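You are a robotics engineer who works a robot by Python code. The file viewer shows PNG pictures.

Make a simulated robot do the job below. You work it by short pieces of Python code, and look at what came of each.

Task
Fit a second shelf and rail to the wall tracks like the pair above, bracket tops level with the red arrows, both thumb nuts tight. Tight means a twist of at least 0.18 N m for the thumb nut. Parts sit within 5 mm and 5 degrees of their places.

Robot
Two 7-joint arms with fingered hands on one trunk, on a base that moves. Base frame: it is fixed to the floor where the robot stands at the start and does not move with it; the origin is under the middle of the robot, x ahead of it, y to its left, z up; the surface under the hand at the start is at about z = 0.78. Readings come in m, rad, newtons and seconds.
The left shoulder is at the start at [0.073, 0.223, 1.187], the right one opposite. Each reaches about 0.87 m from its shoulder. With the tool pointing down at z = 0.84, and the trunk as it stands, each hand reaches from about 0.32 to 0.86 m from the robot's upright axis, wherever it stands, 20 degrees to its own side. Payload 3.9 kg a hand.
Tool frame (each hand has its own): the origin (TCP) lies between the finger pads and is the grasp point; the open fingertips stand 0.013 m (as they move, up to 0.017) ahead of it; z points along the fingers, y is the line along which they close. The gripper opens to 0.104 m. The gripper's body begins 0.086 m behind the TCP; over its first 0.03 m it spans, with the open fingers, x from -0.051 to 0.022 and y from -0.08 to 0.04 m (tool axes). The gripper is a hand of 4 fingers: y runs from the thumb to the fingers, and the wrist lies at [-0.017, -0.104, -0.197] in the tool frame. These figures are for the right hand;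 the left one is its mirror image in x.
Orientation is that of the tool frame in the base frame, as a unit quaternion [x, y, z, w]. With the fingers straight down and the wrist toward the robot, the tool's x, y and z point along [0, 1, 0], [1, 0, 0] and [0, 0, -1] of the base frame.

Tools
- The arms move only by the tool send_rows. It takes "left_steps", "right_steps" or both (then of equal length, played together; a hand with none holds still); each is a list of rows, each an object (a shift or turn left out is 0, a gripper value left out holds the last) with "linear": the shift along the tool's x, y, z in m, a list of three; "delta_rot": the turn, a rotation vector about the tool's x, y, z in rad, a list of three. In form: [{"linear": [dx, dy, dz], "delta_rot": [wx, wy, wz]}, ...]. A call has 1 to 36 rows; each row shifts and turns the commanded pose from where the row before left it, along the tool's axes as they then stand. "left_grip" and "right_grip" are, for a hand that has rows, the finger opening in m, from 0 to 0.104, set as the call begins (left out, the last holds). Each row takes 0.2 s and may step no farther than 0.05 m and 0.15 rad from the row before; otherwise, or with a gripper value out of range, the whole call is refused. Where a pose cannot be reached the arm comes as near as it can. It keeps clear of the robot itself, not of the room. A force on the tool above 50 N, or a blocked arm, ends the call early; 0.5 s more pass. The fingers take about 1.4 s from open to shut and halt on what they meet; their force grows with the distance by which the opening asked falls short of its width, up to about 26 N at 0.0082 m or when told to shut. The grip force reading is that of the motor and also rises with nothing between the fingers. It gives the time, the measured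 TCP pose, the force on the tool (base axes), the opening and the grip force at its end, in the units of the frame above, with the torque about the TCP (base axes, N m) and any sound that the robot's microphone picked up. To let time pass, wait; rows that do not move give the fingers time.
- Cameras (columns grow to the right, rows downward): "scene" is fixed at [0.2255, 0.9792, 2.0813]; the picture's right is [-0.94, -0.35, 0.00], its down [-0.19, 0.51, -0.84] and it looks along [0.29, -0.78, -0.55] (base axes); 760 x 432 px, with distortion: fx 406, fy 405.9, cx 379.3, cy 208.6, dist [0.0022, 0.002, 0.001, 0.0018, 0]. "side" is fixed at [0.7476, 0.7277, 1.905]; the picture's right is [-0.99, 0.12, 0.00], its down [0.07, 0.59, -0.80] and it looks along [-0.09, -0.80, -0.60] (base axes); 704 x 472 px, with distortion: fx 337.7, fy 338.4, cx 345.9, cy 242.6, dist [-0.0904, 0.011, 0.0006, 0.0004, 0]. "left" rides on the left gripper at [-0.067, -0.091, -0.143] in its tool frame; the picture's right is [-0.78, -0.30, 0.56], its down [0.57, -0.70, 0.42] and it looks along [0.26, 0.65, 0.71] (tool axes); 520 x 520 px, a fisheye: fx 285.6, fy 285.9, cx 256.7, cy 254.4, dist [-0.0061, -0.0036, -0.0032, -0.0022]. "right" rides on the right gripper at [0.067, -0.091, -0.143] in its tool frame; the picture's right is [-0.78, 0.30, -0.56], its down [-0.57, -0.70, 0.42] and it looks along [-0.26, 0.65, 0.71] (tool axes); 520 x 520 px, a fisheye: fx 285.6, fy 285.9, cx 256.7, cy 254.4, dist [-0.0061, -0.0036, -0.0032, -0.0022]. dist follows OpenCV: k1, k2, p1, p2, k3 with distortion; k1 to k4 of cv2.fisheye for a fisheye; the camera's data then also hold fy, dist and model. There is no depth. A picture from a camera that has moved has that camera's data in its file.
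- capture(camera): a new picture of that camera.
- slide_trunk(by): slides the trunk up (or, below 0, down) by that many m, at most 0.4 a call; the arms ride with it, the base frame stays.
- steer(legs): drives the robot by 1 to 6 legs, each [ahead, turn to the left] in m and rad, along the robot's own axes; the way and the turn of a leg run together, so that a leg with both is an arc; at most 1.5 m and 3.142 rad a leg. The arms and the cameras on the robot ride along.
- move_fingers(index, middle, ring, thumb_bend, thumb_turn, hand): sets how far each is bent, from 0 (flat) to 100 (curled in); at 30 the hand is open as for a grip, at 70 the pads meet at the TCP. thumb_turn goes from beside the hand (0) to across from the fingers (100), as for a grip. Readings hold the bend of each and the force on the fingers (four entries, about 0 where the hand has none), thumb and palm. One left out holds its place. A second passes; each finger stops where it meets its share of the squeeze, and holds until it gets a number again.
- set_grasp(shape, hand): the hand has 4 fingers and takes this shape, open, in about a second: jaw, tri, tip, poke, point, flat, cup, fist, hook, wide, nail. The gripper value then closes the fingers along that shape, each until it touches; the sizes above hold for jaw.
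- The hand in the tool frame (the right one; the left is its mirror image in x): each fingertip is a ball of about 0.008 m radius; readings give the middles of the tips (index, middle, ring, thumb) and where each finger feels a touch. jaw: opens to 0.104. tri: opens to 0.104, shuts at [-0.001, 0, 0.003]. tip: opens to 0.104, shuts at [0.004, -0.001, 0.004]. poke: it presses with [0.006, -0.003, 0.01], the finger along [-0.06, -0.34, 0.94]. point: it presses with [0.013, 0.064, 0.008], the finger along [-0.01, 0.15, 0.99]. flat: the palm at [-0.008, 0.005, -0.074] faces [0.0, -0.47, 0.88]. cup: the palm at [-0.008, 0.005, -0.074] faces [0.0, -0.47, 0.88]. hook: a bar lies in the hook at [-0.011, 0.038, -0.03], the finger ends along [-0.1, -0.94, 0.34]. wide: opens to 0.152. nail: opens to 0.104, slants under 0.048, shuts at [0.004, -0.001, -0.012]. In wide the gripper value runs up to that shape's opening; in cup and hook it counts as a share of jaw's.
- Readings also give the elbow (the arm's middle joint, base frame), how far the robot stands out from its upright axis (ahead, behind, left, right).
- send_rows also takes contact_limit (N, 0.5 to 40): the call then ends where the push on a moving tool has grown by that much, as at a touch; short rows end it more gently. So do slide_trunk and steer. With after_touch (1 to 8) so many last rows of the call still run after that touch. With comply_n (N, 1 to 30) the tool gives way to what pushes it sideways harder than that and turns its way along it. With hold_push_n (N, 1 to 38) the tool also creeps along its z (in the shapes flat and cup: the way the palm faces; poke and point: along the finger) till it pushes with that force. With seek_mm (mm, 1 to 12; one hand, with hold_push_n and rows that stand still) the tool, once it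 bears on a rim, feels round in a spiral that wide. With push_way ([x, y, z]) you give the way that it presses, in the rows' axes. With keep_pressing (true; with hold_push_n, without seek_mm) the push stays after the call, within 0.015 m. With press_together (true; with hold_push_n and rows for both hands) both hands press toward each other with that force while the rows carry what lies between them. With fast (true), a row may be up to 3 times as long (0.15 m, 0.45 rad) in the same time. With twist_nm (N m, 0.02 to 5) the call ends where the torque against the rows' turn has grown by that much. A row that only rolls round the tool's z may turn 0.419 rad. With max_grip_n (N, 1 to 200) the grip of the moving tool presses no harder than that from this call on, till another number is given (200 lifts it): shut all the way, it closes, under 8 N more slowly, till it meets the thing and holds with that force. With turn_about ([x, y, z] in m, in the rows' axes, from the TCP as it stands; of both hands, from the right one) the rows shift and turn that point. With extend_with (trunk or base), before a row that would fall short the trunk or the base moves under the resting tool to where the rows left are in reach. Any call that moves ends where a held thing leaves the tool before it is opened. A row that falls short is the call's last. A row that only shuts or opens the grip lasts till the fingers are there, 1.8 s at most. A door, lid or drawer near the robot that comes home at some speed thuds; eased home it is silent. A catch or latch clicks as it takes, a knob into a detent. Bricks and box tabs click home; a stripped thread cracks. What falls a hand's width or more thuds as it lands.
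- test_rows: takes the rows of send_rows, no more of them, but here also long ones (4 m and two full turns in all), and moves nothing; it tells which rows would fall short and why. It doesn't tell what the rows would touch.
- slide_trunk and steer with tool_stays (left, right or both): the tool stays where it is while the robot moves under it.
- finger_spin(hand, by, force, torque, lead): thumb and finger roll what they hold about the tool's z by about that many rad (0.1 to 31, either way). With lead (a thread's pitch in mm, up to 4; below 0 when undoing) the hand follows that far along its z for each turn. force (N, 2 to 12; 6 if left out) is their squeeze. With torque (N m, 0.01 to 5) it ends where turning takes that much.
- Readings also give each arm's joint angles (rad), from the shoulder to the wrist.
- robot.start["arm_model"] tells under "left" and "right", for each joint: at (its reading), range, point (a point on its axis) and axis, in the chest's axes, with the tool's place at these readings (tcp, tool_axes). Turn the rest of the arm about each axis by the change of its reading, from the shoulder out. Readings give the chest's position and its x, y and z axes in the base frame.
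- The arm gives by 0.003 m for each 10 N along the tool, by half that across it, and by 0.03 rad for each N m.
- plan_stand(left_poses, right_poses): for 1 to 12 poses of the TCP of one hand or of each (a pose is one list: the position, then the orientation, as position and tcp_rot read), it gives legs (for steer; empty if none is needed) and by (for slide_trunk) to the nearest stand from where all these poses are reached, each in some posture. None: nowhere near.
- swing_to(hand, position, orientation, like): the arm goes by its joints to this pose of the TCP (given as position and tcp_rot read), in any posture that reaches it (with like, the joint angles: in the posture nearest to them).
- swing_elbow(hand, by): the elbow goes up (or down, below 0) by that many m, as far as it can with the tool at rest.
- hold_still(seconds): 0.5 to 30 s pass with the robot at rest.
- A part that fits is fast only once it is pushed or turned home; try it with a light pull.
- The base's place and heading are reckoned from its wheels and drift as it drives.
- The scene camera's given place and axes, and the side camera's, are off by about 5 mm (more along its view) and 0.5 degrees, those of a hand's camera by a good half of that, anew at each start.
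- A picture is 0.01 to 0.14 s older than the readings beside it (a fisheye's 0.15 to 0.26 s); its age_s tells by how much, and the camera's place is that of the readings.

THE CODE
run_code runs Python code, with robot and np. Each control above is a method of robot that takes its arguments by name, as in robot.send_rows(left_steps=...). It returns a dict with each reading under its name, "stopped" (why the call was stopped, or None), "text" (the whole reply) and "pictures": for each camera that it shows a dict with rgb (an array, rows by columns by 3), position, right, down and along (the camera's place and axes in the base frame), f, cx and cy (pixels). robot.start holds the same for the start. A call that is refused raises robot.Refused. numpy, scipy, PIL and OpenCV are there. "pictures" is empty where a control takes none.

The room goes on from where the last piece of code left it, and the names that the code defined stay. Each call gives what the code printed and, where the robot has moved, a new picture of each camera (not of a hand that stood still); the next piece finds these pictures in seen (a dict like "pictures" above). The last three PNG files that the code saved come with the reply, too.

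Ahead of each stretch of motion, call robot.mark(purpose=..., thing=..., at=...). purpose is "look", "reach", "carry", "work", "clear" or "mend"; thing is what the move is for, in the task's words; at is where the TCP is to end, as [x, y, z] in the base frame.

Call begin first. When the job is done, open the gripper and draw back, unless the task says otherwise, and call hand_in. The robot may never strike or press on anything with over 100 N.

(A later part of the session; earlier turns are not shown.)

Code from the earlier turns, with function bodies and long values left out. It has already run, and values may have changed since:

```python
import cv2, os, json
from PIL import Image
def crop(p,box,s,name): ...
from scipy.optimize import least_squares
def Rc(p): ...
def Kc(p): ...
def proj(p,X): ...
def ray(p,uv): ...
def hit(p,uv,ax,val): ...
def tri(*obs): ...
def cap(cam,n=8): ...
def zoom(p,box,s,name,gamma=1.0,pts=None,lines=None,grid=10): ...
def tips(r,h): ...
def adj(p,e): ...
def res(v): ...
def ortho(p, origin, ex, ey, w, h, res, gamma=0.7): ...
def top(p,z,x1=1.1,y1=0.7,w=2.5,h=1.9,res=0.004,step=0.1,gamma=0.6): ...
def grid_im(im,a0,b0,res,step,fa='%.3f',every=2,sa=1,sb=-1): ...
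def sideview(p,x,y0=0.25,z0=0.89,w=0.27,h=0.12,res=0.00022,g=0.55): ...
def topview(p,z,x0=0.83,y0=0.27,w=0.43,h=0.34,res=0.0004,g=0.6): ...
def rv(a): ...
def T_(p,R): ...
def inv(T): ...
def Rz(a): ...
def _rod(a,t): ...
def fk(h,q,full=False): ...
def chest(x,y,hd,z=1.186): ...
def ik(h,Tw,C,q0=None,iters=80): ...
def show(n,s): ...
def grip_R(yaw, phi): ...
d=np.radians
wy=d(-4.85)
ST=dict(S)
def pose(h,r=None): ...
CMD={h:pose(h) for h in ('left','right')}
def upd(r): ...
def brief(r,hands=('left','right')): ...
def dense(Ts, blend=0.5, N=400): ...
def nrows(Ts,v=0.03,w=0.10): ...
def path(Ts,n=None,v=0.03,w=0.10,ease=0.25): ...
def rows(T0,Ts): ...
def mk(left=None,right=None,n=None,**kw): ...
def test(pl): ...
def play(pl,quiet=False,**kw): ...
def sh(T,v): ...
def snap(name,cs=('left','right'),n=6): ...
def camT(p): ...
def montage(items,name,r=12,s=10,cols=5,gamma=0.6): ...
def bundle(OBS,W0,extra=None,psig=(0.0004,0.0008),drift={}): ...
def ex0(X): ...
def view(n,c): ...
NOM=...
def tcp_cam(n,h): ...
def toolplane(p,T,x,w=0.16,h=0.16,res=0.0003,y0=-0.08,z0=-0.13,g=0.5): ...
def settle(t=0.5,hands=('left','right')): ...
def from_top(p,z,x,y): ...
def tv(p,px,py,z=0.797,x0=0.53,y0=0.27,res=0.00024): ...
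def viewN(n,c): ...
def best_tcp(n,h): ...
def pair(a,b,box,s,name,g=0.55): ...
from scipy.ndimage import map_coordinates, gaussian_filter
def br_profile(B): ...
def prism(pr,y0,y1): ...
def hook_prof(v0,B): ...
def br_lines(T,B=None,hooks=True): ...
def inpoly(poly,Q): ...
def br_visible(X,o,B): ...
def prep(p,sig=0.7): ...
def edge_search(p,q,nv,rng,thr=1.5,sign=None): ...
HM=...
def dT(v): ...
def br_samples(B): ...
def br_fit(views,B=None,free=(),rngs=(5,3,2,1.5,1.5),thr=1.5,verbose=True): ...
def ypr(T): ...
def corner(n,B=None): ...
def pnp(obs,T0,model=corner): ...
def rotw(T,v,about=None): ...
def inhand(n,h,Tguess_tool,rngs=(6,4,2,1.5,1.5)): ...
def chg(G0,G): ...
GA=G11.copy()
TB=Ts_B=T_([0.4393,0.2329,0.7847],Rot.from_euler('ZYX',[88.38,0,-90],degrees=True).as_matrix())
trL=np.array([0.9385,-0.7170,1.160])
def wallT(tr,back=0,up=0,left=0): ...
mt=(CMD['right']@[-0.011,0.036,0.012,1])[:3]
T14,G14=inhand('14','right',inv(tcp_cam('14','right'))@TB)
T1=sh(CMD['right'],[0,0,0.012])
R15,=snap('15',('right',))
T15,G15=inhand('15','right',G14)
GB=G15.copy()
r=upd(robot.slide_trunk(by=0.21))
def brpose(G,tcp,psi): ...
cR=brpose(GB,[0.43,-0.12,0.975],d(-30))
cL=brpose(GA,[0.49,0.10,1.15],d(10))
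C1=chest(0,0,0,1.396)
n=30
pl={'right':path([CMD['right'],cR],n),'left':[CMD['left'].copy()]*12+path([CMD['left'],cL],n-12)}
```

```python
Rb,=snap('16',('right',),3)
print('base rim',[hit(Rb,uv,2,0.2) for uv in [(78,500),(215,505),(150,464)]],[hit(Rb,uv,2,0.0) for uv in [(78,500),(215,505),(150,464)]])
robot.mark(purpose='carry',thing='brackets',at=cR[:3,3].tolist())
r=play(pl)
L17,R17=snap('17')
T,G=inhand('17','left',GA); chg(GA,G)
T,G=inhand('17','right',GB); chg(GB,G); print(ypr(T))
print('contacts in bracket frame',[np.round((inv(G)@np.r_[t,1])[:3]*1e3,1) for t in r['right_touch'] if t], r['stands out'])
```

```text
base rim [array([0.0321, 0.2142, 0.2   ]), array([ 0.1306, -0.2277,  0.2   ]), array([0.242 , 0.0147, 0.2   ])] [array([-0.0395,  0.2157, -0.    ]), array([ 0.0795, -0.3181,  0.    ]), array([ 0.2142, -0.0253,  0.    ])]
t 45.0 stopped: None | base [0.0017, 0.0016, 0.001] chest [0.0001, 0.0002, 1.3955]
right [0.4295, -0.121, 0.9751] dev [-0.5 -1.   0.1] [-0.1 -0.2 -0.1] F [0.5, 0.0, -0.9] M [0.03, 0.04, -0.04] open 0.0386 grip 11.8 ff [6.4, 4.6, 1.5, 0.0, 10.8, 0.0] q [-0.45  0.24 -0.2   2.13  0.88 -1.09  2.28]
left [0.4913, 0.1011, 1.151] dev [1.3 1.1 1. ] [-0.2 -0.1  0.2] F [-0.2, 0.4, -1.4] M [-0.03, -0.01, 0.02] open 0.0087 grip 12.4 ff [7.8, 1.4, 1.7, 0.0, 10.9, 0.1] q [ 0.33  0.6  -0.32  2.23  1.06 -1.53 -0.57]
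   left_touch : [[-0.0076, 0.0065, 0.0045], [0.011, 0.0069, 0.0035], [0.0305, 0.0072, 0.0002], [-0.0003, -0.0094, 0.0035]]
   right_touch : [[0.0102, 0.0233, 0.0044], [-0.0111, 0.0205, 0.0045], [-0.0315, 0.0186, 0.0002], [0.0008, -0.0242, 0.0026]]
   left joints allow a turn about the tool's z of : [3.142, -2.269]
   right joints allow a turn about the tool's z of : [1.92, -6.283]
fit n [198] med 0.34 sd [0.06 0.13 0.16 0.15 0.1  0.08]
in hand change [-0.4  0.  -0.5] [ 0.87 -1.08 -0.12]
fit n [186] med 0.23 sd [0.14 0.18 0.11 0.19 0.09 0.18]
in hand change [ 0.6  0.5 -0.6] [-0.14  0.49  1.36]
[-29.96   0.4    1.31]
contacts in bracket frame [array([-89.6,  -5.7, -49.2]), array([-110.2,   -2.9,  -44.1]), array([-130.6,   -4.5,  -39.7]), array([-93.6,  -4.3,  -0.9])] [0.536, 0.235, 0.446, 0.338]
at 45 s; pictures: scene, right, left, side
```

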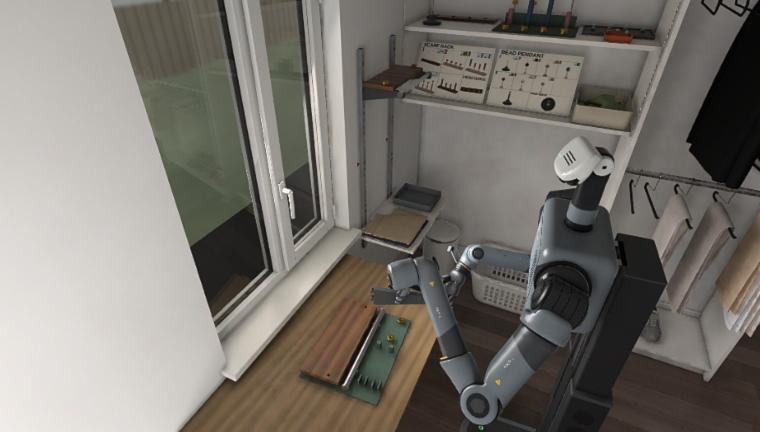

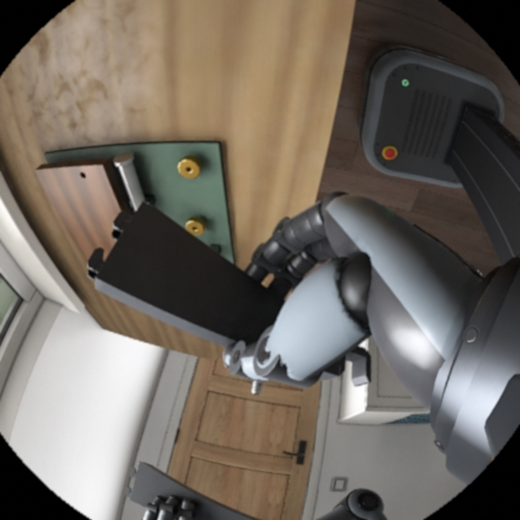

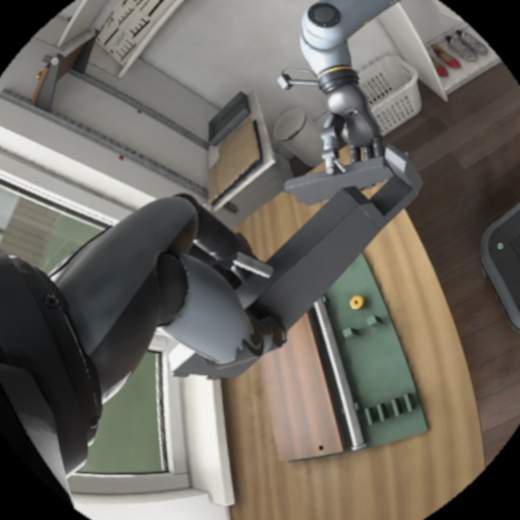

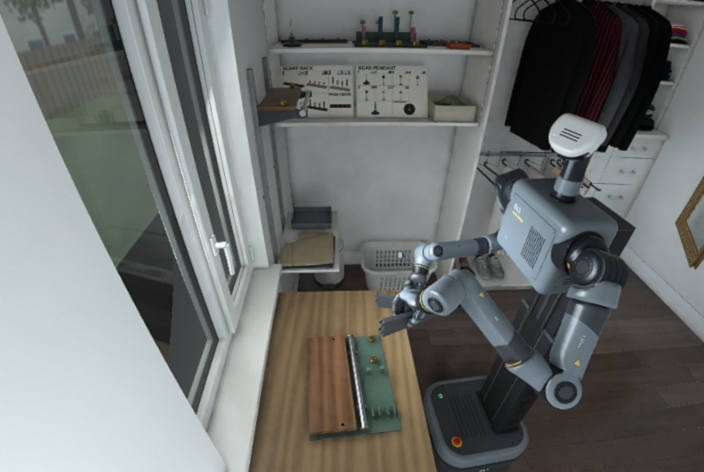

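```python
def basepose(r=None):
    x,y,a=(r or ST)['robot x, y, heading']; return T_([x,y,0],Rz(a))
def simlegs(legs,p):
    x,y,a=p
    for s,t in legs:
        for i in range(100): a+=t/200; x+=s/100*np.cos(a); y+=s/100*np.sin(a); a+=t/200
    return np.array([x,y,a])
def drive(legs,**kw):
    B0=basepose(); r=upd(robot.steer(legs=legs,**kw)); D=basepose()@inv(B0)
    for h in CMD: CMD[h]=D@CMD[h]
    brief(r); return r
legs=[[0,-1.396],[0.53,0],[0.3177,1.134]]
e=simlegs(legs,ST['robot x, y, heading']); print(e)
robot.mark(purpose='carry',thing='brackets',at=(T_([e[0],e[1],0],Rz(e[2]))@CMD['left'])[:3,3].tolist())
r=drive(legs)
r=settle(0.6)
L18,R18,sd18,sc18=snap('18',('left','right','side','scene'))
T,G=inhand('18','left',GA); chg(GA,G); GA=G
T,G=inhand('18','right',GB); chg(GB,G); GB=G
```

```text
[ 0.2979 -0.7419 -0.261 ]
t 54.8 stopped: None | base [0.3318, -0.7348, -0.238] chest [0.3324, -0.7345, 1.3971]
left [0.8318, -0.7534, 1.1494] dev [ 2.3  1.4 -0.6] [-0.   0.2  0.2] F [0.5, 0.0, -1.3] M [0.02, -0.04, 0.01] open 0.0091 grip 11.9 ff [8.0, 2.9, 0.7, 0.0, 11.3, 0.0] q [ 0.33  0.6  -0.32  2.23  1.05 -1.52 -0.57]
right [0.7189, -0.9545, 0.9769] dev [-0.2 -0.2  1.9] [-0.2 -0.4  0. ] F [0.3, -0.4, -1.7] M [0.04, -0.02, -0.01] open 0.0392 grip 12.0 ff [6.8, 4.1, 1.5, 0.0, 10.7, 0.1] q [-0.45  0.24 -0.2   2.13  0.88 -1.1   2.28]
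   left_touch : [[-0.0088, 0.0077, 0.0048], [0.0113, 0.0075, 0.004], [0.0311, 0.0074, -0.0001], [0.0003, -0.0086, 0.0028]]
   right_touch : [[0.0099, 0.0233, 0.004], [-0.0113, 0.0216, 0.0041], [-0.0319, 0.018, 0.0012], [0.0015, -0.0229, 0.0032]]
settled t 55.4 {'left': ([0.35, -0.11, -1.32], [-0.03, 0.02, -0.02], 0.0091, [8.0, 2.7, 0.7, 0.1, 11.3, 0.0]), 'right': ([0.12, 0.15, -1.31], [0.03, 0.05, -0.01], 0.0392, [6.7, 4.1, 1.5, 0.0, 10.7, 0.1])}
fit n [161] med 0.21 sd [0.05 0.14 0.19 0.14 0.15 0.1 ]
in hand change [0.7 0.4 0.5] [-0.53  0.85  0.79]
fit n [175] med 0.28 sd [0.14 0.18 0.1  0.28 0.09 0.2 ]
in hand change [ 1.7  1.8 -1.9] [ 0.36  1.28 -1.61]
at 55 s; pictures: scene, right, left, side
```

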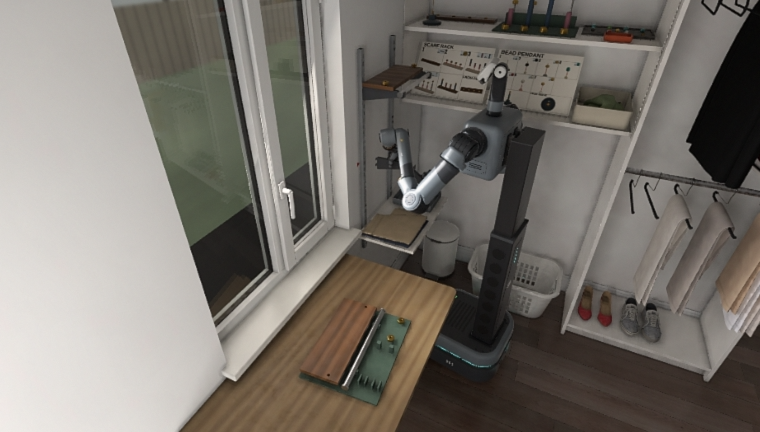

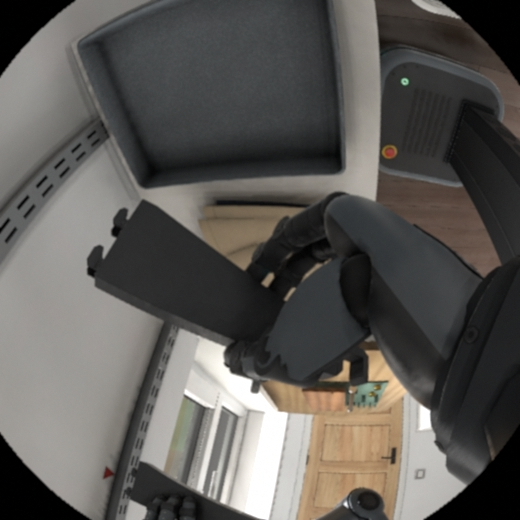

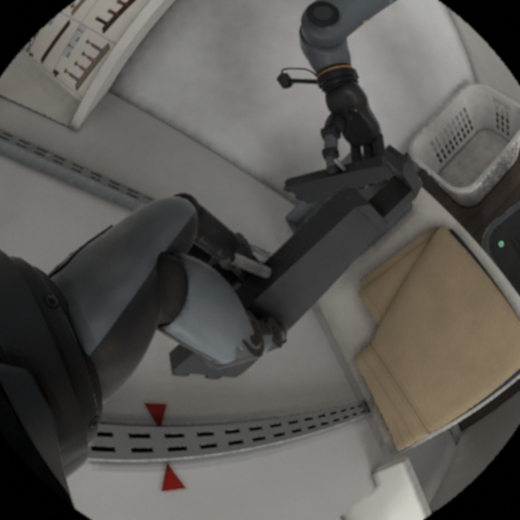

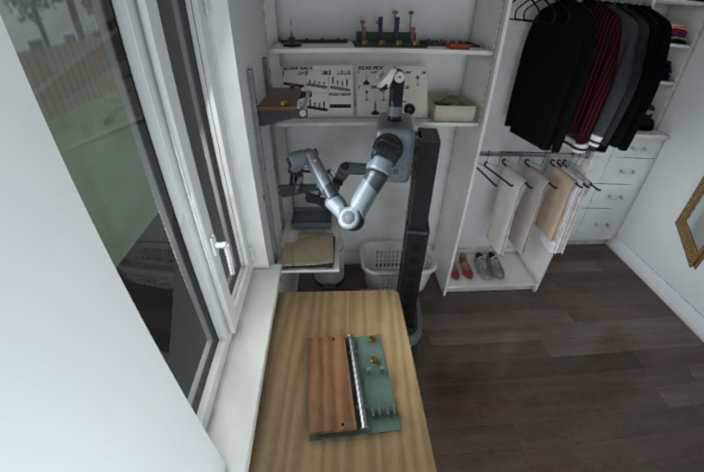

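```python
zoom(L18,(85,385,265,505),6.5,'a.png',0.7)
zoom(R18,(0,110,120,270),7,'b.png',0.6)
zoom(R18,(90,310,200,520),5.5,'c.png',0.6)
```

```text
at 55 s; pictures: a.png, b.png, c.png
```

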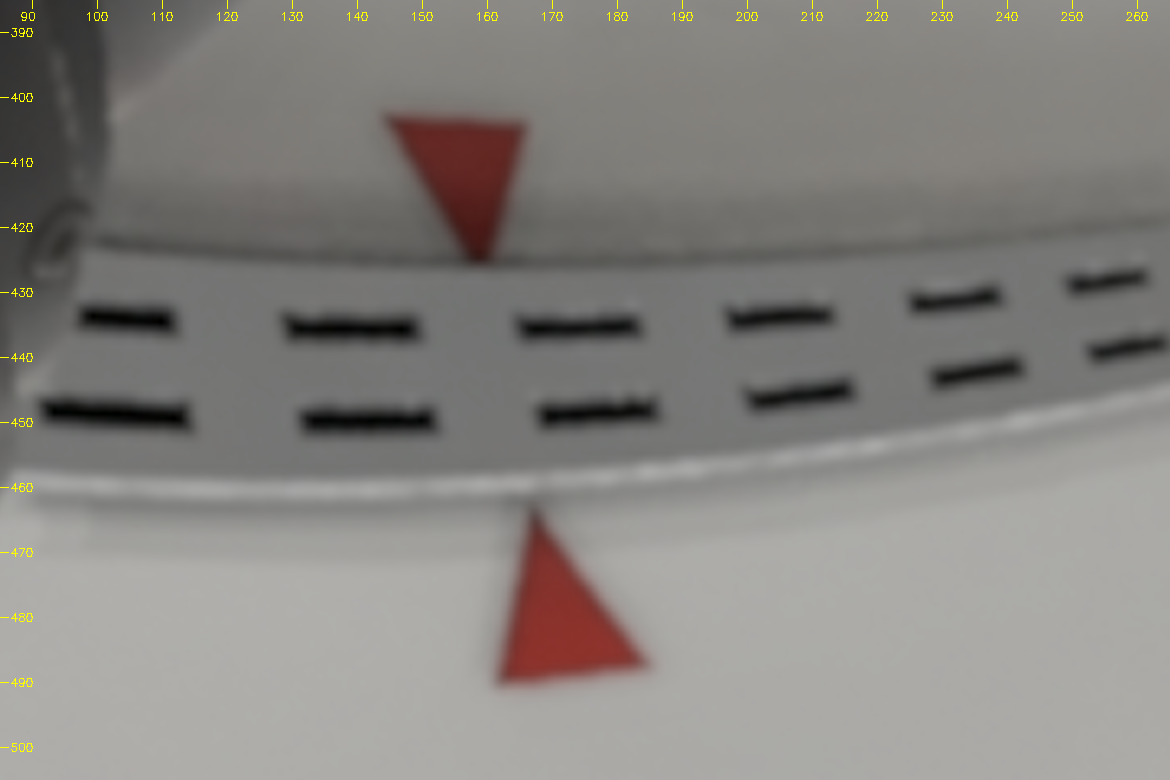

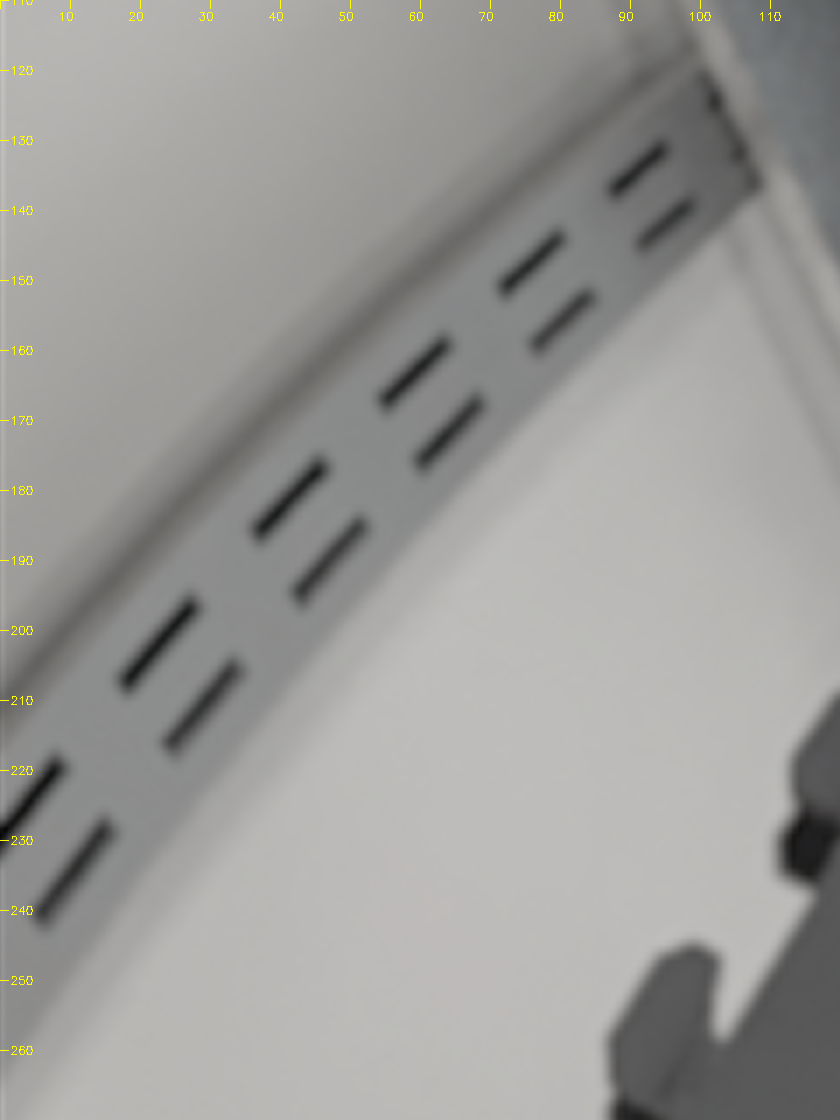

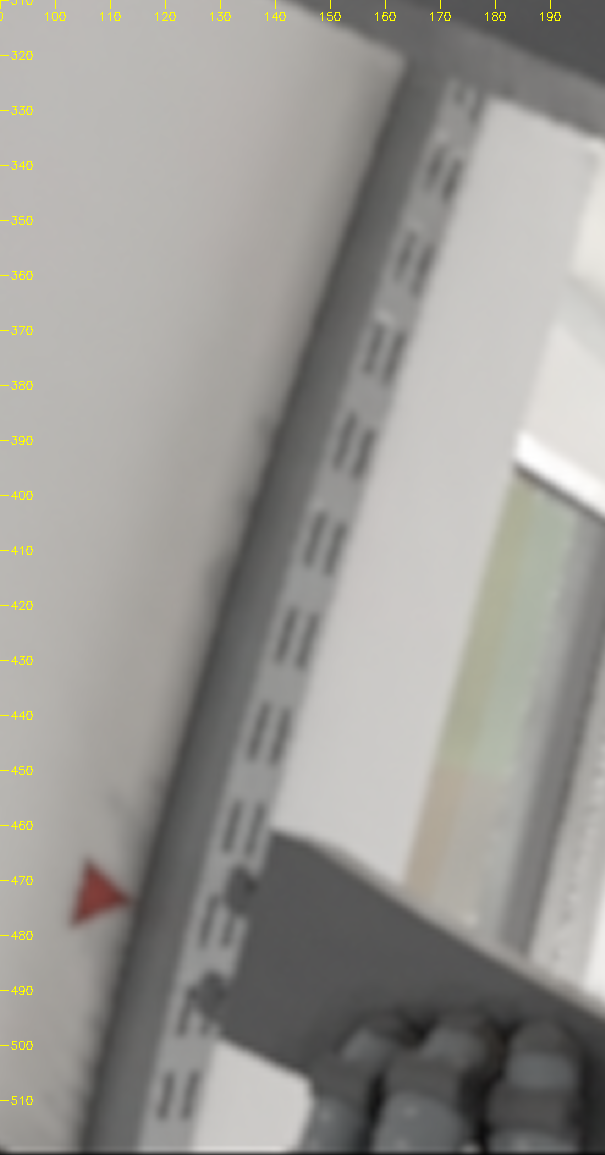

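```python
# track model: frame at the left track's face, on its centre line, at the middle of slot 0; x into the wall, y left
TP=dict(pitch=0.032,sp=0.012,gap=0.340,dep=0.001)
def slot(tr,k,s,P=None):
    P=P or TP; return np.array([P['dep'],s*P['sp']/2-(P['gap'] if tr=='R' else 0),k*P['pitch']])
man=[(L18,'L',2,1,(102.8,448.7)),(L18,'L',1,-1,(139,435.5)),(L18,'L',1,1,(141.7,449.7)),(L18,'L',0,-1,(174,435.3)),(L18,'L',0,1,(177,448.5)),(L18,'L',-1,-1,(205,433.8)),(L18,'L',-1,1,(208.3,445.8)),(L18,'L',-2,-1,(232,431.2)),(L18,'L',-2,1,(235.3,442.4)),(L18,'L',-3,-1,(255.4,428.4)),(L18,'L',-3,1,(258.7,438.7))]
for k,uv in zip(range(2,-9,-1),[(120,509),(124.3,493.5),(128.2,477.3),(132.6,460.6),(137.2,443.4),(142.2,425.5),(147.4,407.8),(152.8,390.5),(158.2,373.5),(163.8,357),(169.5,341)]): man.append((R18,'L',k,-1,uv))
def WT(v): return T_(v[:3],Rz(v[3]))
def ap(T,X): X=np.array(X,float); return X@T[:3,:3].T+T[:3,3]
def res(v):
    P=dict(TP,pitch=v[4],sp=v[5]); return np.concatenate([proj(p,ap(WT(v),slot(tr,k,s,P)))[0]-uv for p,tr,k,s,uv in man]+[[(v[3]-wy)/0.03]])
s=least_squares(res,[*trL,wy,0.032,0.012],x_scale=0.001); print(s.x,np.round(s.fun,1))
TW=WT(s.x); TP.update(pitch=s.x[4],sp=s.x[5])
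print('arrows',tri((L18,(156.3,404)),(R18,(104.5,472.3))), inv(TW)@np.r_[tri((L18,(156.3,404)),(R18,(104.5,472.3)))[0],1])
for uv in [(22.8,202),(41.2,181.2),(91.3,134.3),(29,210.8),(95.2,142)]:
    o,dv=ray(R18,uv); o=ap(inv(TW),o); dv=TW[:3,:3].T@dv; X=o+dv*(0.001-o[0])/dv[0]; print(X,X[2]/TP['pitch'])
def wallview(p,TW,x=0,y0=0.05,z0=0.09,w=0.10,h=0.2,res=0.0002,g=0.6):
    return grid_im(ortho(p,ap(TW,[x,y0,z0]),-TW[:3,1],-TW[:3,2],w,h,res,g),y0,z0,res,0.01,sa=-1)
Image.fromarray(np.hstack([wallview(L18,TW),wallview(L18,TW,x=0.02)])).save('a.png')
```

```text
[ 0.9592 -0.7081  1.1574 -0.0735  0.0316  0.0122] [ 0.2  0.2  0.2 -0.1  0.   0.1 -0.2 -0.1 -0.2  0.1 -0.4 -0.2 -0.5  0.1 -0.6 -0.1 -0.5  0.  -0.7 -0.3 -0.5 -0.2  0.9 -0.4  0.2 -0.4  0.3 -0.4  0.3 -0.6  0.5
 -0.6  0.5 -0.1  0.5  0.1  0.5  0.   0.6 -0.1  0.5 -0.2  0.3 -0.4  0.4]
arrows (array([ 0.9767, -0.7512,  1.1598]), [[-1.3, -0.6], [0.6, -0.5]]) [ 0.0206 -0.0417  0.0024  1.    ]
[ 0.001  -0.3457 -0.222 ] -7.015730634525751
[ 0.001  -0.3461 -0.2535] -8.010205426990158
[ 0.001  -0.3458 -0.3491] -11.0334166218203
[ 0.001  -0.3341 -0.222 ] -7.01491987783253
[ 0.001  -0.3341 -0.3492] -11.036743005336506
at 55 s; pictures: a.png
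```

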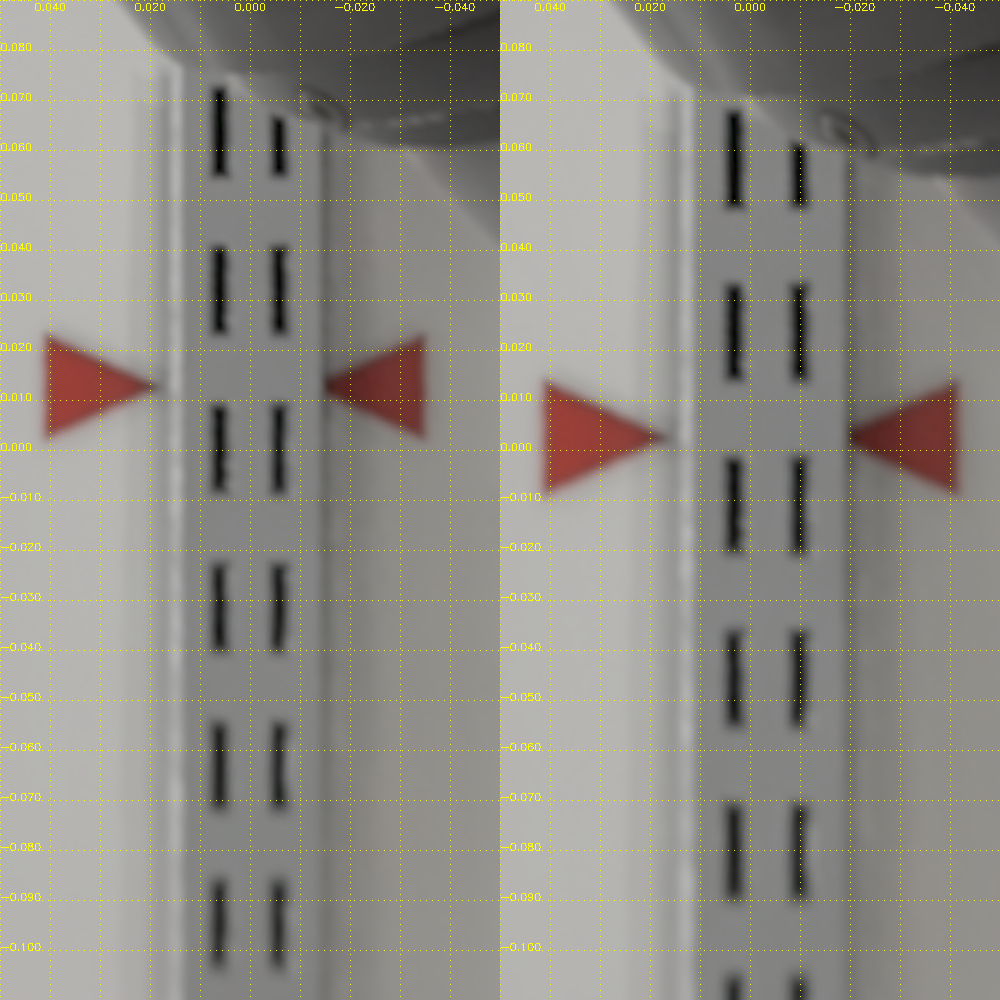

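```python
def slot_detect(p,TW,P,masks=(),ks=range(-11,10),trs='LR',win=(0.0045,0.006),mincon=0.12):
    out=[]; g=np.sqrt(np.clip(p['rgbf'].mean(2),1,255))**2; H_,W_=g.shape
    yy=np.arange(-0.0055,0.00551,0.00025); zz=np.arange(-0.016,0.01601,0.0005)
    for tr in trs:
        for k in ks:
            for s in (-1,1):
                c=slot(tr,k,s,P); cs=ap(TW,c+np.array([[0,a,b] for a in(-.005,.005) for b in (-.014,0,.014)])); q=proj(p,cs)
                if (cs[0]-p['position'])@p['along']<0.02 or q.min()<3 or q.max()>W_-4 or np.hypot(*(q-259.5).T).max()>300: continue
                if any(inpoly(m,q).any() for m in masks): continue
                sc_=np.linalg.norm(q[0]-q[3])/10  # px per mm across
                Y,Z=np.meshgrid(yy,zz); Q=proj(p,ap(TW,np.c_[np.full(Y.size,c[0]),c[1]+Y.ravel(),c[2]+Z.ravel()]))
                I=map_coordinates(g,[Q[:,1],Q[:,0]],order=3,mode='nearest').reshape(Y.shape)
                bg=np.percentile(I,70); D=np.clip(bg-I,0,None); 
                if D.max()/bg<mincon or sc_<0.33: continue
                w=np.clip(D-0.35*D.max(),0,None); w2=np.minimum(w,0.3*D.max())
                y=(w*Y).sum()/w.sum(); z=(w2*Z).sum()/w2.sum(); sy=np.sqrt((w*(Y-y)**2).sum()/w.sum()); sz=np.sqrt((w2*(Z-z)**2).sum()/w2.sum())
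                if abs(y)>win[0] or abs(z)>win[1] or sy>0.0019 or not 0.004<sz<0.0062: continue
                out.append((tr,k,s,proj(p,ap(TW,c+[0,y,z]))[0],sc_))
    return out
def brmask(p,T,grow=4):
    q=proj(p,np.concatenate([np.linspace(a,b,6) for a,b in br_lines(T)])); q=np.concatenate([q+grow*np.array([np.cos(a),np.sin(a)]) for a in np.arange(8)*np.pi/4])
    return cv2.convexHull(q.astype(np.float32))[:,0]
def wall_fit(views,TW0,free=(),iters=3,psig=(0.001,0.0015),verbose=True,Emount=False):
    # views: (p, masks, cam); gives the wall frame and the corrected cameras
    P=dict(TP); TW_=TW0.copy(); N=[np.zeros(6) for v in views]
    for it in range(iters):
        det=[slot_detect(adj(v[0],n),TW_,P,v[1]) for v,n in zip(views,N)]
        def un(x):
            P2=dict(P); 
            for j,f in enumerate(free): P2[f]=P[f]+x[4+j]
            return TW_@WT(x[:4]),P2,x[4+len(free):].reshape(-1,6)
        def rep(x):
            T,P2,N2=un(x); return [proj(adj(v[0],n),ap(T,[slot(a,k,s,P2) for a,k,s,_,_ in dd]))-np.array([o[3] for o in dd]) if dd else np.zeros((0,2)) for v,n,dd in zip(views,N2,det)]
        def res(x): return np.r_[np.concatenate(rep(x)).ravel()/0.25,(un(x)[2]/np.repeat(psig,3)).ravel(),x[3]/0.02]
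        s=least_squares(res,np.r_[np.zeros(4+len(free)),np.concatenate(N)],loss='soft_l1',x_scale=0.001); e=rep(s.x); TW_,P,N=un(s.x)
    if verbose:
        print('wall',TW_[:3,3],ypr(TW_)[0],{f:round(P[f]*1e3,2) for f in free})
        for dd,ee,n in zip(det,e,N): print('  L%d R%d'%(sum(o[0]=='L' for o in dd),sum(o[0]=='R' for o in dd)),'rms %.2f'%np.sqrt((ee**2).mean()),np.round(n*1e3,1))
    return TW_,P,[adj(v[0],n) for v,n in zip(views,N)],det
def masks(n,h,G): 
    p=view(n,h); return [HM[h]]+([brmask(p,tcp_cam(n,h)@G)] if G is not None else [])
mR=masks('18','right',GB)+[[(125,458),(220,458),(220,520),(125,520)]]
TW,P_,cs,det=wall_fit([(L18,masks('18','left',GA)),(R18,mR)],TW,free=('pitch','sp','gap'))
for dd in det: print([(o[0],o[1],o[2]) for o in dd])
TP.update(P_)
print('A in wall frame',inv(TW)@(tcp_cam('18','left')@GA)[:,3],ypr(inv(TW)@tcp_cam('18','left')@GA))
```

```text
wall [ 0.9597 -0.7086  1.1577] -4.4 {'pitch': np.float64(31.83), 'sp': np.float64(11.9), 'gap': np.float64(339.03)}
  L23 R13 rms 0.16 [-0.6 -0.3 -0.2  0.7 -0.8  0.3]
  L8 R10 rms 0.16 [ 0.2 -0.2  0.7 -0.4  0.9  0.2]
[('L', -10, -1), ('L', -9, -1), ('L', -9, 1), ('L', -8, -1), ('L', -8, 1), ('L', -7, -1), ('L', -7, 1), ('L', -6, -1), ('L', -6, 1), ('L', -5, -1), ('L', -5, 1), ('L', -4, -1), ('L', -4, 1), ('L', -3, -1), ('L', -3, 1), ('L', -2, -1), ('L', -2, 1), ('L', -1, -1), ('L', -1, 1), ('L', 0, -1), ('L', 0, 1), ('L', 1, -1), ('L', 1, 1), ('R', 1, -1), ('R', 2, -1), ('R', 2, 1), ('R', 3, -1), ('R', 3, 1), ('R', 4, -1), ('R', 4, 1), ('R', 5, -1), ('R', 5, 1), ('R', 6, -1), ('R', 6, 1), ('R', 7, -1), ('R', 7, 1)]
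[('L', -7, 1), ('L', -6, -1), ('L', -5, -1), ('L', -4, -1), ('L', -3, -1), ('L', -2, -1), ('L', -2, 1), ('L', 2, -1), ('R', -11, -1), ('R', -11, 1), ('R', -10, -1), ('R', -10, 1), ('R', -9, -1), ('R', -9, 1), ('R', -8, -1), ('R', -8, 1), ('R', -7, -1), ('R', -7, 1)]
A in wall frame [-0.045  -0.0543  0.0174  1.    ] [-0.04  0.5   0.7 ]
at 55 s; pictures: none, as the robot has not moved
```

```python
ZI=0.01125
def tgt(tr,x,z=ZI,y=0): return TW@T_([x,y-(TP['gap'] if tr=='R' else 0),z],np.eye(3))
CMD['left']=best_tcp('18','left'); CMD['right']=best_tcp('18','right')
T1=tgt('R',-0.024)@inv(GA)
pl=mk(left=[tgt('R',-0.045,ZI+0.004,0.04)@inv(GA),T1],n=16)
t=test(pl)
if 'every row is in reach' in t['text']:
    robot.mark(purpose='carry',thing='bracket',at=T1[:3,3].tolist())
    r=play(pl); r=settle(0.6)
    L19,R19=snap('19')
    zoom(L19,(90,300,330,460),4.8,'a.png',0.6,grid=10)
```

```text
test: 16 rows every row is in reach
left fingertips at the last pose, as now bent (base frame): [[0.823, -1.052, 1.139], [0.841, -1.054, 1.144], [0.86, -1.057, 1.152], [0.833, -1.026, 1.142]]
t 59.1 stopped: None | base [0.3317, -0.7348, -0.238] chest [0.3325, -0.7346, 1.3972]
left [0.8317, -1.0407, 1.1456] dev [0.1 0.2 0.3] [ 0.  -0.1 -0. ] F [0.1, 0.1, -1.1] M [0.01, 0.01, -0.01] open 0.0091 grip 12.3 ff [7.7, 2.9, 0.7, 0.0, 11.1, 0.0] q [ 1.01  0.23 -0.94  1.56  0.9  -1.14 -0.19]
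   left_touch : [[-0.0081, 0.0069, 0.0047], [0.0107, 0.0071, 0.0044], [0.0313, 0.0072, -0.0001], [-0.0004, -0.0092, 0.0028]]
   right_touch : [[0.0099, 0.023, 0.0042], [-0.0103, 0.0214, 0.0036], [-0.0313, 0.0191, -0.0006], [0.0008, -0.0225, 0.0032]]
   left joints allow a turn about the tool's z of : [1.222, -1.745]
settled t 59.7 {'left': ([0.02, 0.37, -1.5], [0.01, 0.0, 0.0], 0.0091, [7.8, 2.8, 0.7, 0.1, 11.2, 0.0]), 'right': ([0.22, -0.52, -1.69], [0.01, 0.07, -0.02], 0.0384, [6.1, 4.5, 1.3, 0.0, 10.2, 0.0])}
at 60 s; pictures: scene, left, side, a.png
```

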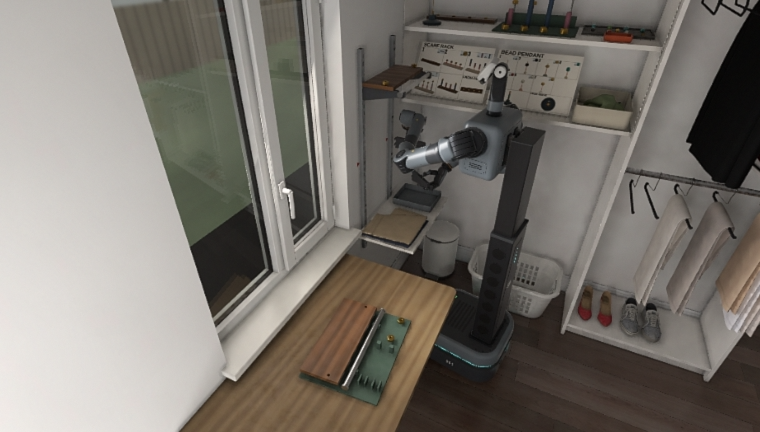

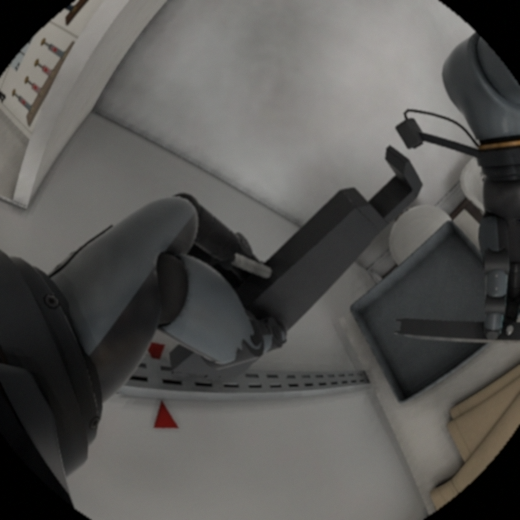

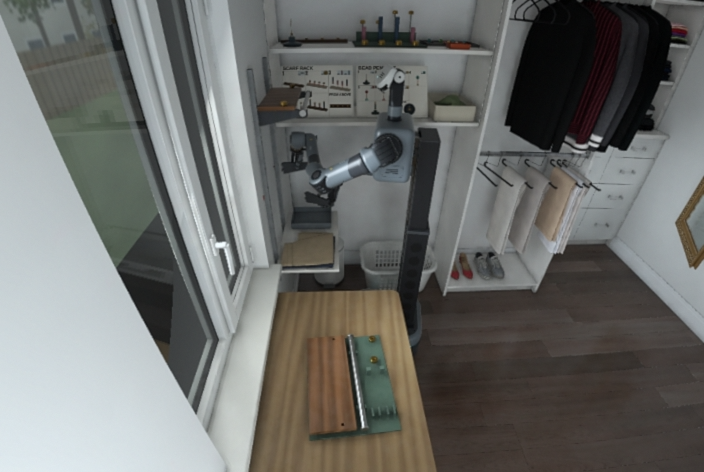

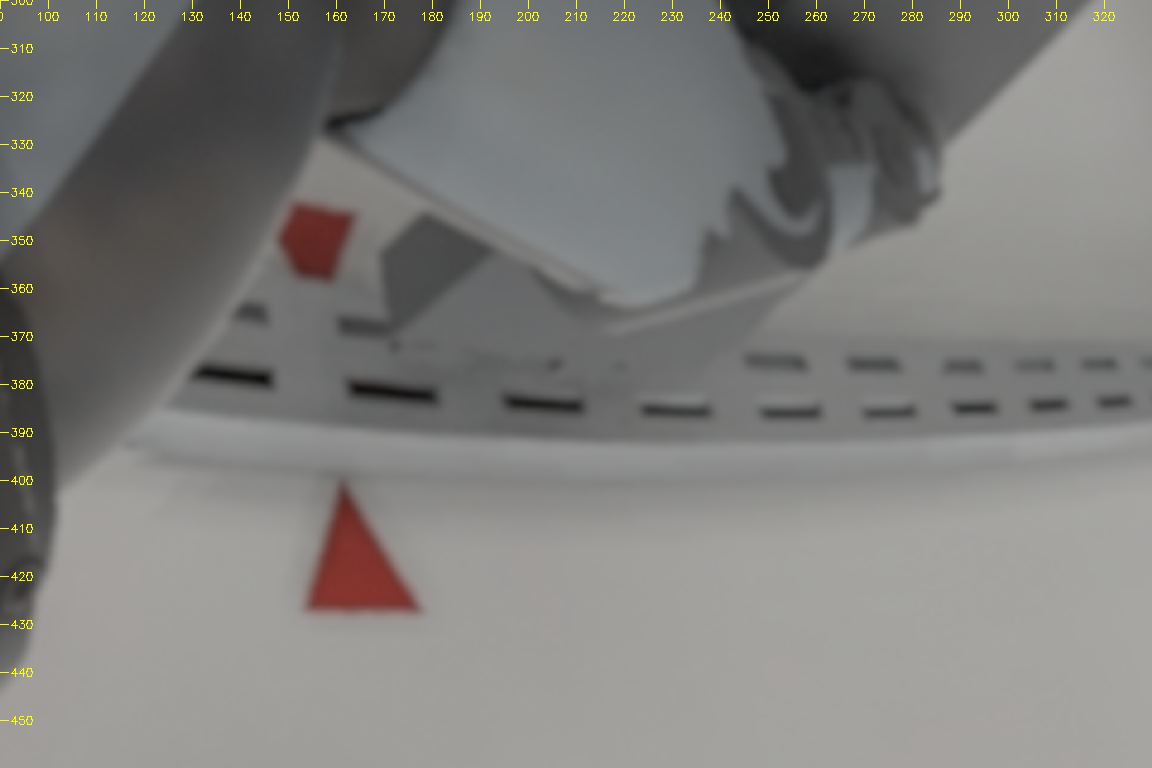

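```python
def relpose(TW_,tr,T):
    D=inv(TW_)@T; D[1,3]+=TP['gap'] if tr=='R' else 0; return D
def prel(lbl,D):
    print(lbl,'origin mm',np.round(D[:3,3]*1e3,1),'ypr',ypr(D),'hooktip up',np.round(ap(D,[.008,0,-.011])*1e3,1),'low',np.round(ap(D,[.008,0,-.043])*1e3,1))
WV=[(L18,masks('18','left',GA)),(R18,mR)]
T19,G19=inhand('19','left',GA); chg(GA,G19)
WV+=[(L19,masks('19','left',G19))]
TW,P_,cs,det=wall_fit(WV+[(R19,masks('19','right',GB))],TW,free=('pitch','sp','gap')); TP.update(P_)
print([(o[0],o[1],o[2]) for o in det[2]])
c19=cs[2]; Tb=camT(c19)@inv(camT(L19))@T19
prel('A',relpose(TW,'R',Tb))
def slot_lines(TW_,tr,ks=range(-4,3),l=0.0185,w=0.004):
    return [ap(TW_,slot(tr,k,s)*[0,1,1]+np.array([[0,-w/2,-l/2],[0,w/2,-l/2],[0,w/2,l/2],[0,-w/2,l/2],[0,-w/2,-l/2]])) for k in ks for s in(-1,1)]
zoom(c19,(120,330,270,410),7.5,'a.png',0.6,lines=br_lines(Tb)+slot_lines(TW,'R'))
zoom(c19,(220,130,440,330),5,'b.png',0.5,lines=br_lines(Tb))
```

```text
fit n [179] med 0.25 sd [0.04 0.11 0.15 0.13 0.11 0.08]
in hand change [ 0.1 -0.3 -0.5] [-0.08 -0.29 -0.03]
wall [ 0.9596 -0.7086  1.1576] -4.42 {'pitch': np.float64(31.83), 'sp': np.float64(11.91), 'gap': np.float64(338.65)}
  L23 R13 rms 0.17 [-0.5 -0.3 -0.1  0.6 -0.9  0.2]
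  L8 R10 rms 0.15 [ 0.3 -0.   1.1 -0.6  0.8  0.6]
  L0 R15 rms 0.23 [-1.6 -0.8  0.2  0.5 -0.5 -0.2]
  L15 R10 rms 0.12 [ 0.3 -0.1  1.  -0.7  1.1  0.8]
[('R', -10, -1), ('R', -10, 1), ('R', -9, -1), ('R', -9, 1), ('R', -8, -1), ('R', -8, 1), ('R', -7, -1), ('R', -7, 1), ('R', -6, -1), ('R', -6, 1), ('R', -5, -1), ('R', -5, 1), ('R', -4, -1), ('R', -4, 1), ('R', -3, 1)]
A origin mm [-22.6  -1.6  12.4] ypr [-0.05 -0.38  0.11] hooktip up [-14.5  -1.6   1.5] low [-14.3  -1.5 -30.5]
at 60 s; pictures: a.png, b.png
```

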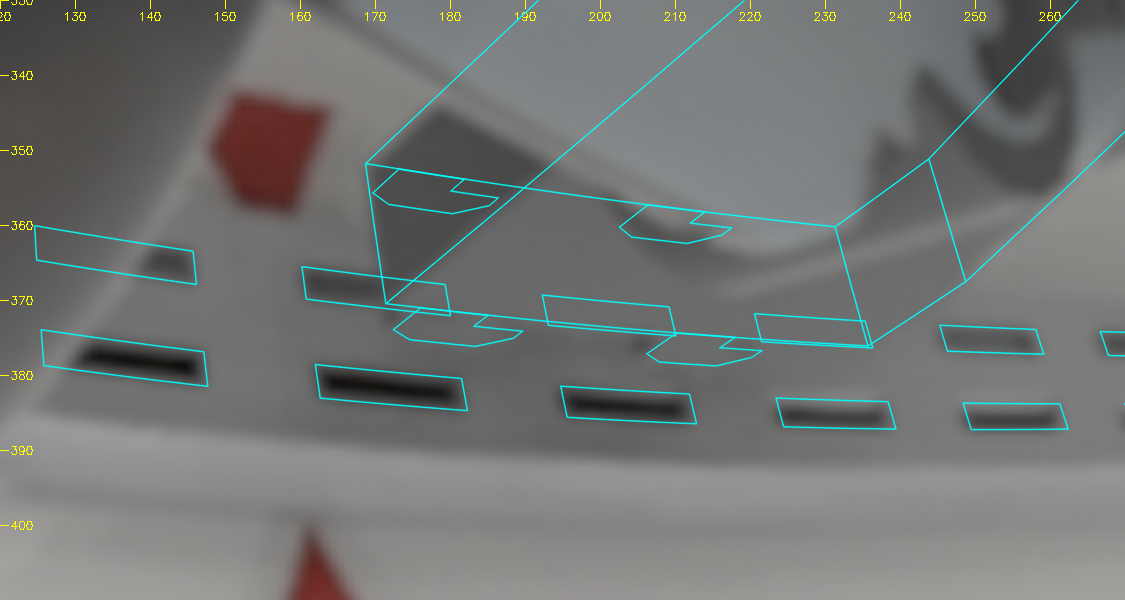

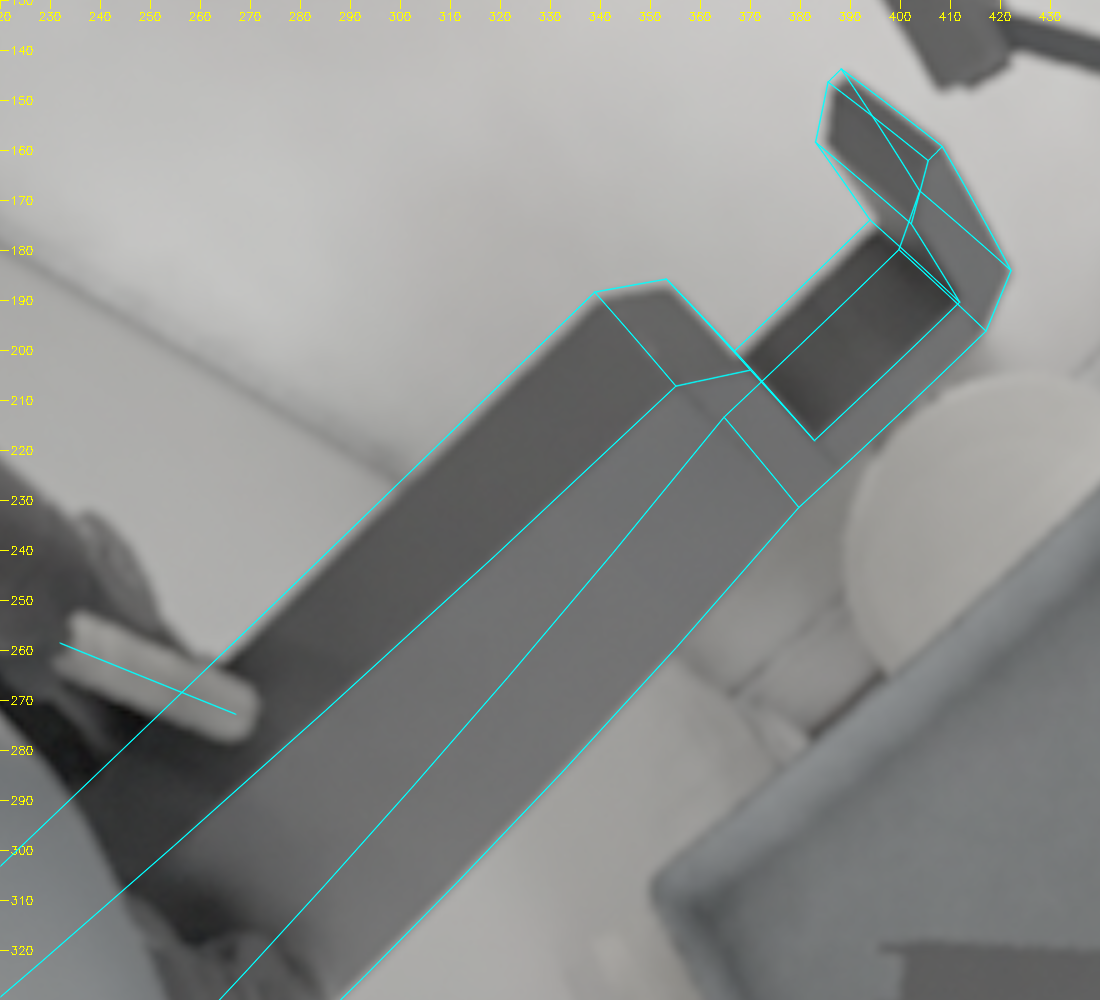

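```python
def prep(p,sig=0.7):
    if '_g2' not in p:
        im=np.clip(p.get('rgbf',p['rgb']).astype(np.float32),1,255)
        p['_g2']=[gaussian_filter(im[...,c],sig) for c in range(3)]
    return p['_g2']
HM['left']=[(0,235),(100,215),(150,193),(190,188),(205,202),(243,230),(258,255),(262,290),(280,308),(290,335),(284,352),(250,364),(218,372),(195,356),(158,333),(146,355),(125,385),(104,405),(104,425),(90,455),(60,480),(0,520)]
HM['right']=[(519-x,y) for x,y in HM['left']]
_sd=slot_detect
def slot_detect(p,TW,P,masks=(),ks=range(-11,10),trs='LR',win=(0.003,0.005),mincon=0.12):
    out=[]; g=np.clip(p['rgbf'].mean(2),1,255); H_,W_=g.shape
    yy=np.arange(-0.0045,0.00451,0.00025); zz=np.arange(-0.014,0.01401,0.0005); Y,Z=np.meshgrid(yy,zz)
    for tr in trs:
        for k in ks:
            for s in (-1,1):
                c=slot(tr,k,s,P); cs=ap(TW,c+np.array([[0,a,b] for a in(-.003,.003) for b in (-.011,0,.011)])); q=proj(p,cs)
                if (cs[0]-p['position'])@p['along']<0.02 or q.min()<3 or q.max()>W_-4 or np.hypot(*(q-259.5).T).max()>300: continue
                if any(inpoly(m,q).any() for m in masks): continue
                tq=q[2]-q[0]; tq/=np.linalg.norm(tq); dq=q[4]-q[1]; sc_=abs(tq[0]*dq[1]-tq[1]*dq[0])/6
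                Q=proj(p,ap(TW,np.c_[np.full(Y.size,c[0]),c[1]+Y.ravel(),c[2]+Z.ravel()]))
                I=map_coordinates(g,[Q[:,1],Q[:,0]],order=3,mode='nearest').reshape(Y.shape)
                bg=np.percentile(I,65); D=np.clip(bg-I,0,None)
                if D.max()/bg<mincon or sc_<0.33: continue
                w=np.clip(D-0.35*D.max(),0,None); w2=np.minimum(w,0.3*D.max())
                y=(w*Y).sum()/w.sum(); z=(w2*Z).sum()/w2.sum(); sy=np.sqrt((w*(Y-y)**2).sum()/w.sum()); sz=np.sqrt((w2*(Z-z)**2).sum()/w2.sum())
                if abs(y)>win[0] or abs(z)>win[1] or sy>0.0019 or not 0.004<sz<0.0062: continue
                out.append((tr,k,s,proj(p,ap(TW,c+[0,y,z]))[0],sc_))
    return out
def masks(n,h,G): 
    p=view(n,h); return [HM[h]]+([brmask(p,tcp_cam(n,h)@G,1)] if G is not None else [])
def measure(n,h,tr,G,extra=[],show_=None):
    global TW
    T,G2=inhand(n,h,G,rngs=(4,2,1.5,1.5)); chg(G,G2); p=view(n,h)
    TW_,P_,cs,det=wall_fit(WV+extra+[(p,masks(n,h,G2))],TW,iters=2)
    c=cs[-1]; Tb=camT(c)@inv(camT(p))@T; D=relpose(TW_,tr,Tb); prel(n,D); TW=TW_
    if show_: zoom(c,show_,7.5,'a.png',0.6,lines=br_lines(Tb)+slot_lines(TW_,tr))
    return D,G2,c,Tb
WV=[(L18,masks('18','left',GA)),(R18,mR),(R19,masks('19','right',GB))]
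D,G19,c,Tb=measure('19','left','R',GA)
def correct(h,D,tr,x,z=ZI,y=0,rot=True):
    # shift the commanded pose so that the measured bracket goes to its aim
    off=T_([0,-(TP['gap'] if tr=='R' else 0),0],np.eye(3)); now=TW@off@D; aim=TW@off@T_([x,y,z],np.eye(3) if rot else D[:3,:3])
    return aim@inv(now)@CMD[h]
T1=correct('left',D,'R',-0.0115)
robot.mark(purpose='carry',thing='bracket',at=T1[:3,3].tolist())
r=play({'left':path([CMD['left'],T1],3,ease=0)+[T1]*3})
snap('20',('left',))
WV+=[(L19,masks('19','left',G19))]
D,G20,c,Tb=measure('20','left','R',G19,show_=(120,330,270,410))
zoom(c,(120,330,270,410),7.5,'b.png',0.6)
```

```text
fit n [196] med 0.22 sd [0.04 0.1  0.14 0.12 0.1  0.07]
in hand change [ 0.1 -0.2 -0.4] [-0.14 -0.23 -0.05]
wall [ 0.9596 -0.7087  1.1576] -4.41 {}
  L24 R11 rms 0.14 [-0.5 -0.4  0.   0.4 -1.2  0.1]
  L6 R10 rms 0.13 [ 0.3 -0.1  1.1 -0.5  0.6  0.6]
  L13 R10 rms 0.10 [ 0.4 -0.1  0.9 -0.6  0.8  0.9]
  L0 R20 rms 0.26 [-1.6 -0.6  0.1  1.1 -1.4 -0.6]
19 origin mm [-22.6  -1.3  12.5] ypr [-0.11 -0.33  0.02] hooktip up [-14.5  -1.3   1.6] low [-14.3  -1.2 -30.5]
t 61.4 stopped: None | base [0.3317, -0.7348, -0.238] chest [0.3325, -0.7347, 1.3971]
left [0.842, -1.0397, 1.1444] dev [-0.6  1.  -0.1] [ 0.  -0.2  0.1] F [0.8, 0.5, -0.6] M [-0.01, -0.02, 0.0] open 0.0091 grip 12.0 ff [7.8, 2.7, 0.7, 0.1, 11.3, 0.0] q [ 1.02  0.23 -0.93  1.52  0.93 -1.13 -0.22]
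   left_mean force : [-0.15, -0.27, -1.21]
   left_touch : [[-0.0084, 0.0073, 0.0046], [0.0108, 0.0071, 0.004], [0.0303, 0.0059, 0.0005], [0.0001, -0.0088, 0.0029]]
   right_mean force : [-0.33, -0.46, -1.44]
   right_touch : [[0.0101, 0.0231, 0.0041], [-0.0112, 0.0203, 0.004], [-0.0311, 0.019, -0.0002], [-0.0004, -0.0233, 0.0033]]
   left joints allow a turn about the tool's z of : [1.047, -1.745]
fit n [201] med 0.26 sd [0.04 0.13 0.19 0.15 0.12 0.08]
in hand change [0.  0.2 0.2] [ 0.1  -0.1   0.01]
wall [ 0.9595 -0.7085  1.1576] -4.42 {}
  L24 R11 rms 0.14 [-0.3 -0.4 -0.2  0.5 -1.2  0.2]
  L6 R10 rms 0.13 [ 0.5  0.   1.2 -0.6  0.7  0.7]
  L13 R10 rms 0.10 [ 0.6  0.   1.  -0.6  0.9  1. ]
  L0 R20 rms 0.26 [-1.4 -0.5 -0.   1.1 -1.2 -0.7]
  L0 R15 rms 0.23 [-0.5 -0.   0.8  0.6 -1.3 -0.4]
20 origin mm [-12.2  -0.   11.5] ypr [ 0.    0.02 -0.1 ] hooktip up [-4.2 -0.   0.5] low [ -4.2  -0.1 -31.5]
at 61 s; pictures: scene, left, side, a.png, b.png
```

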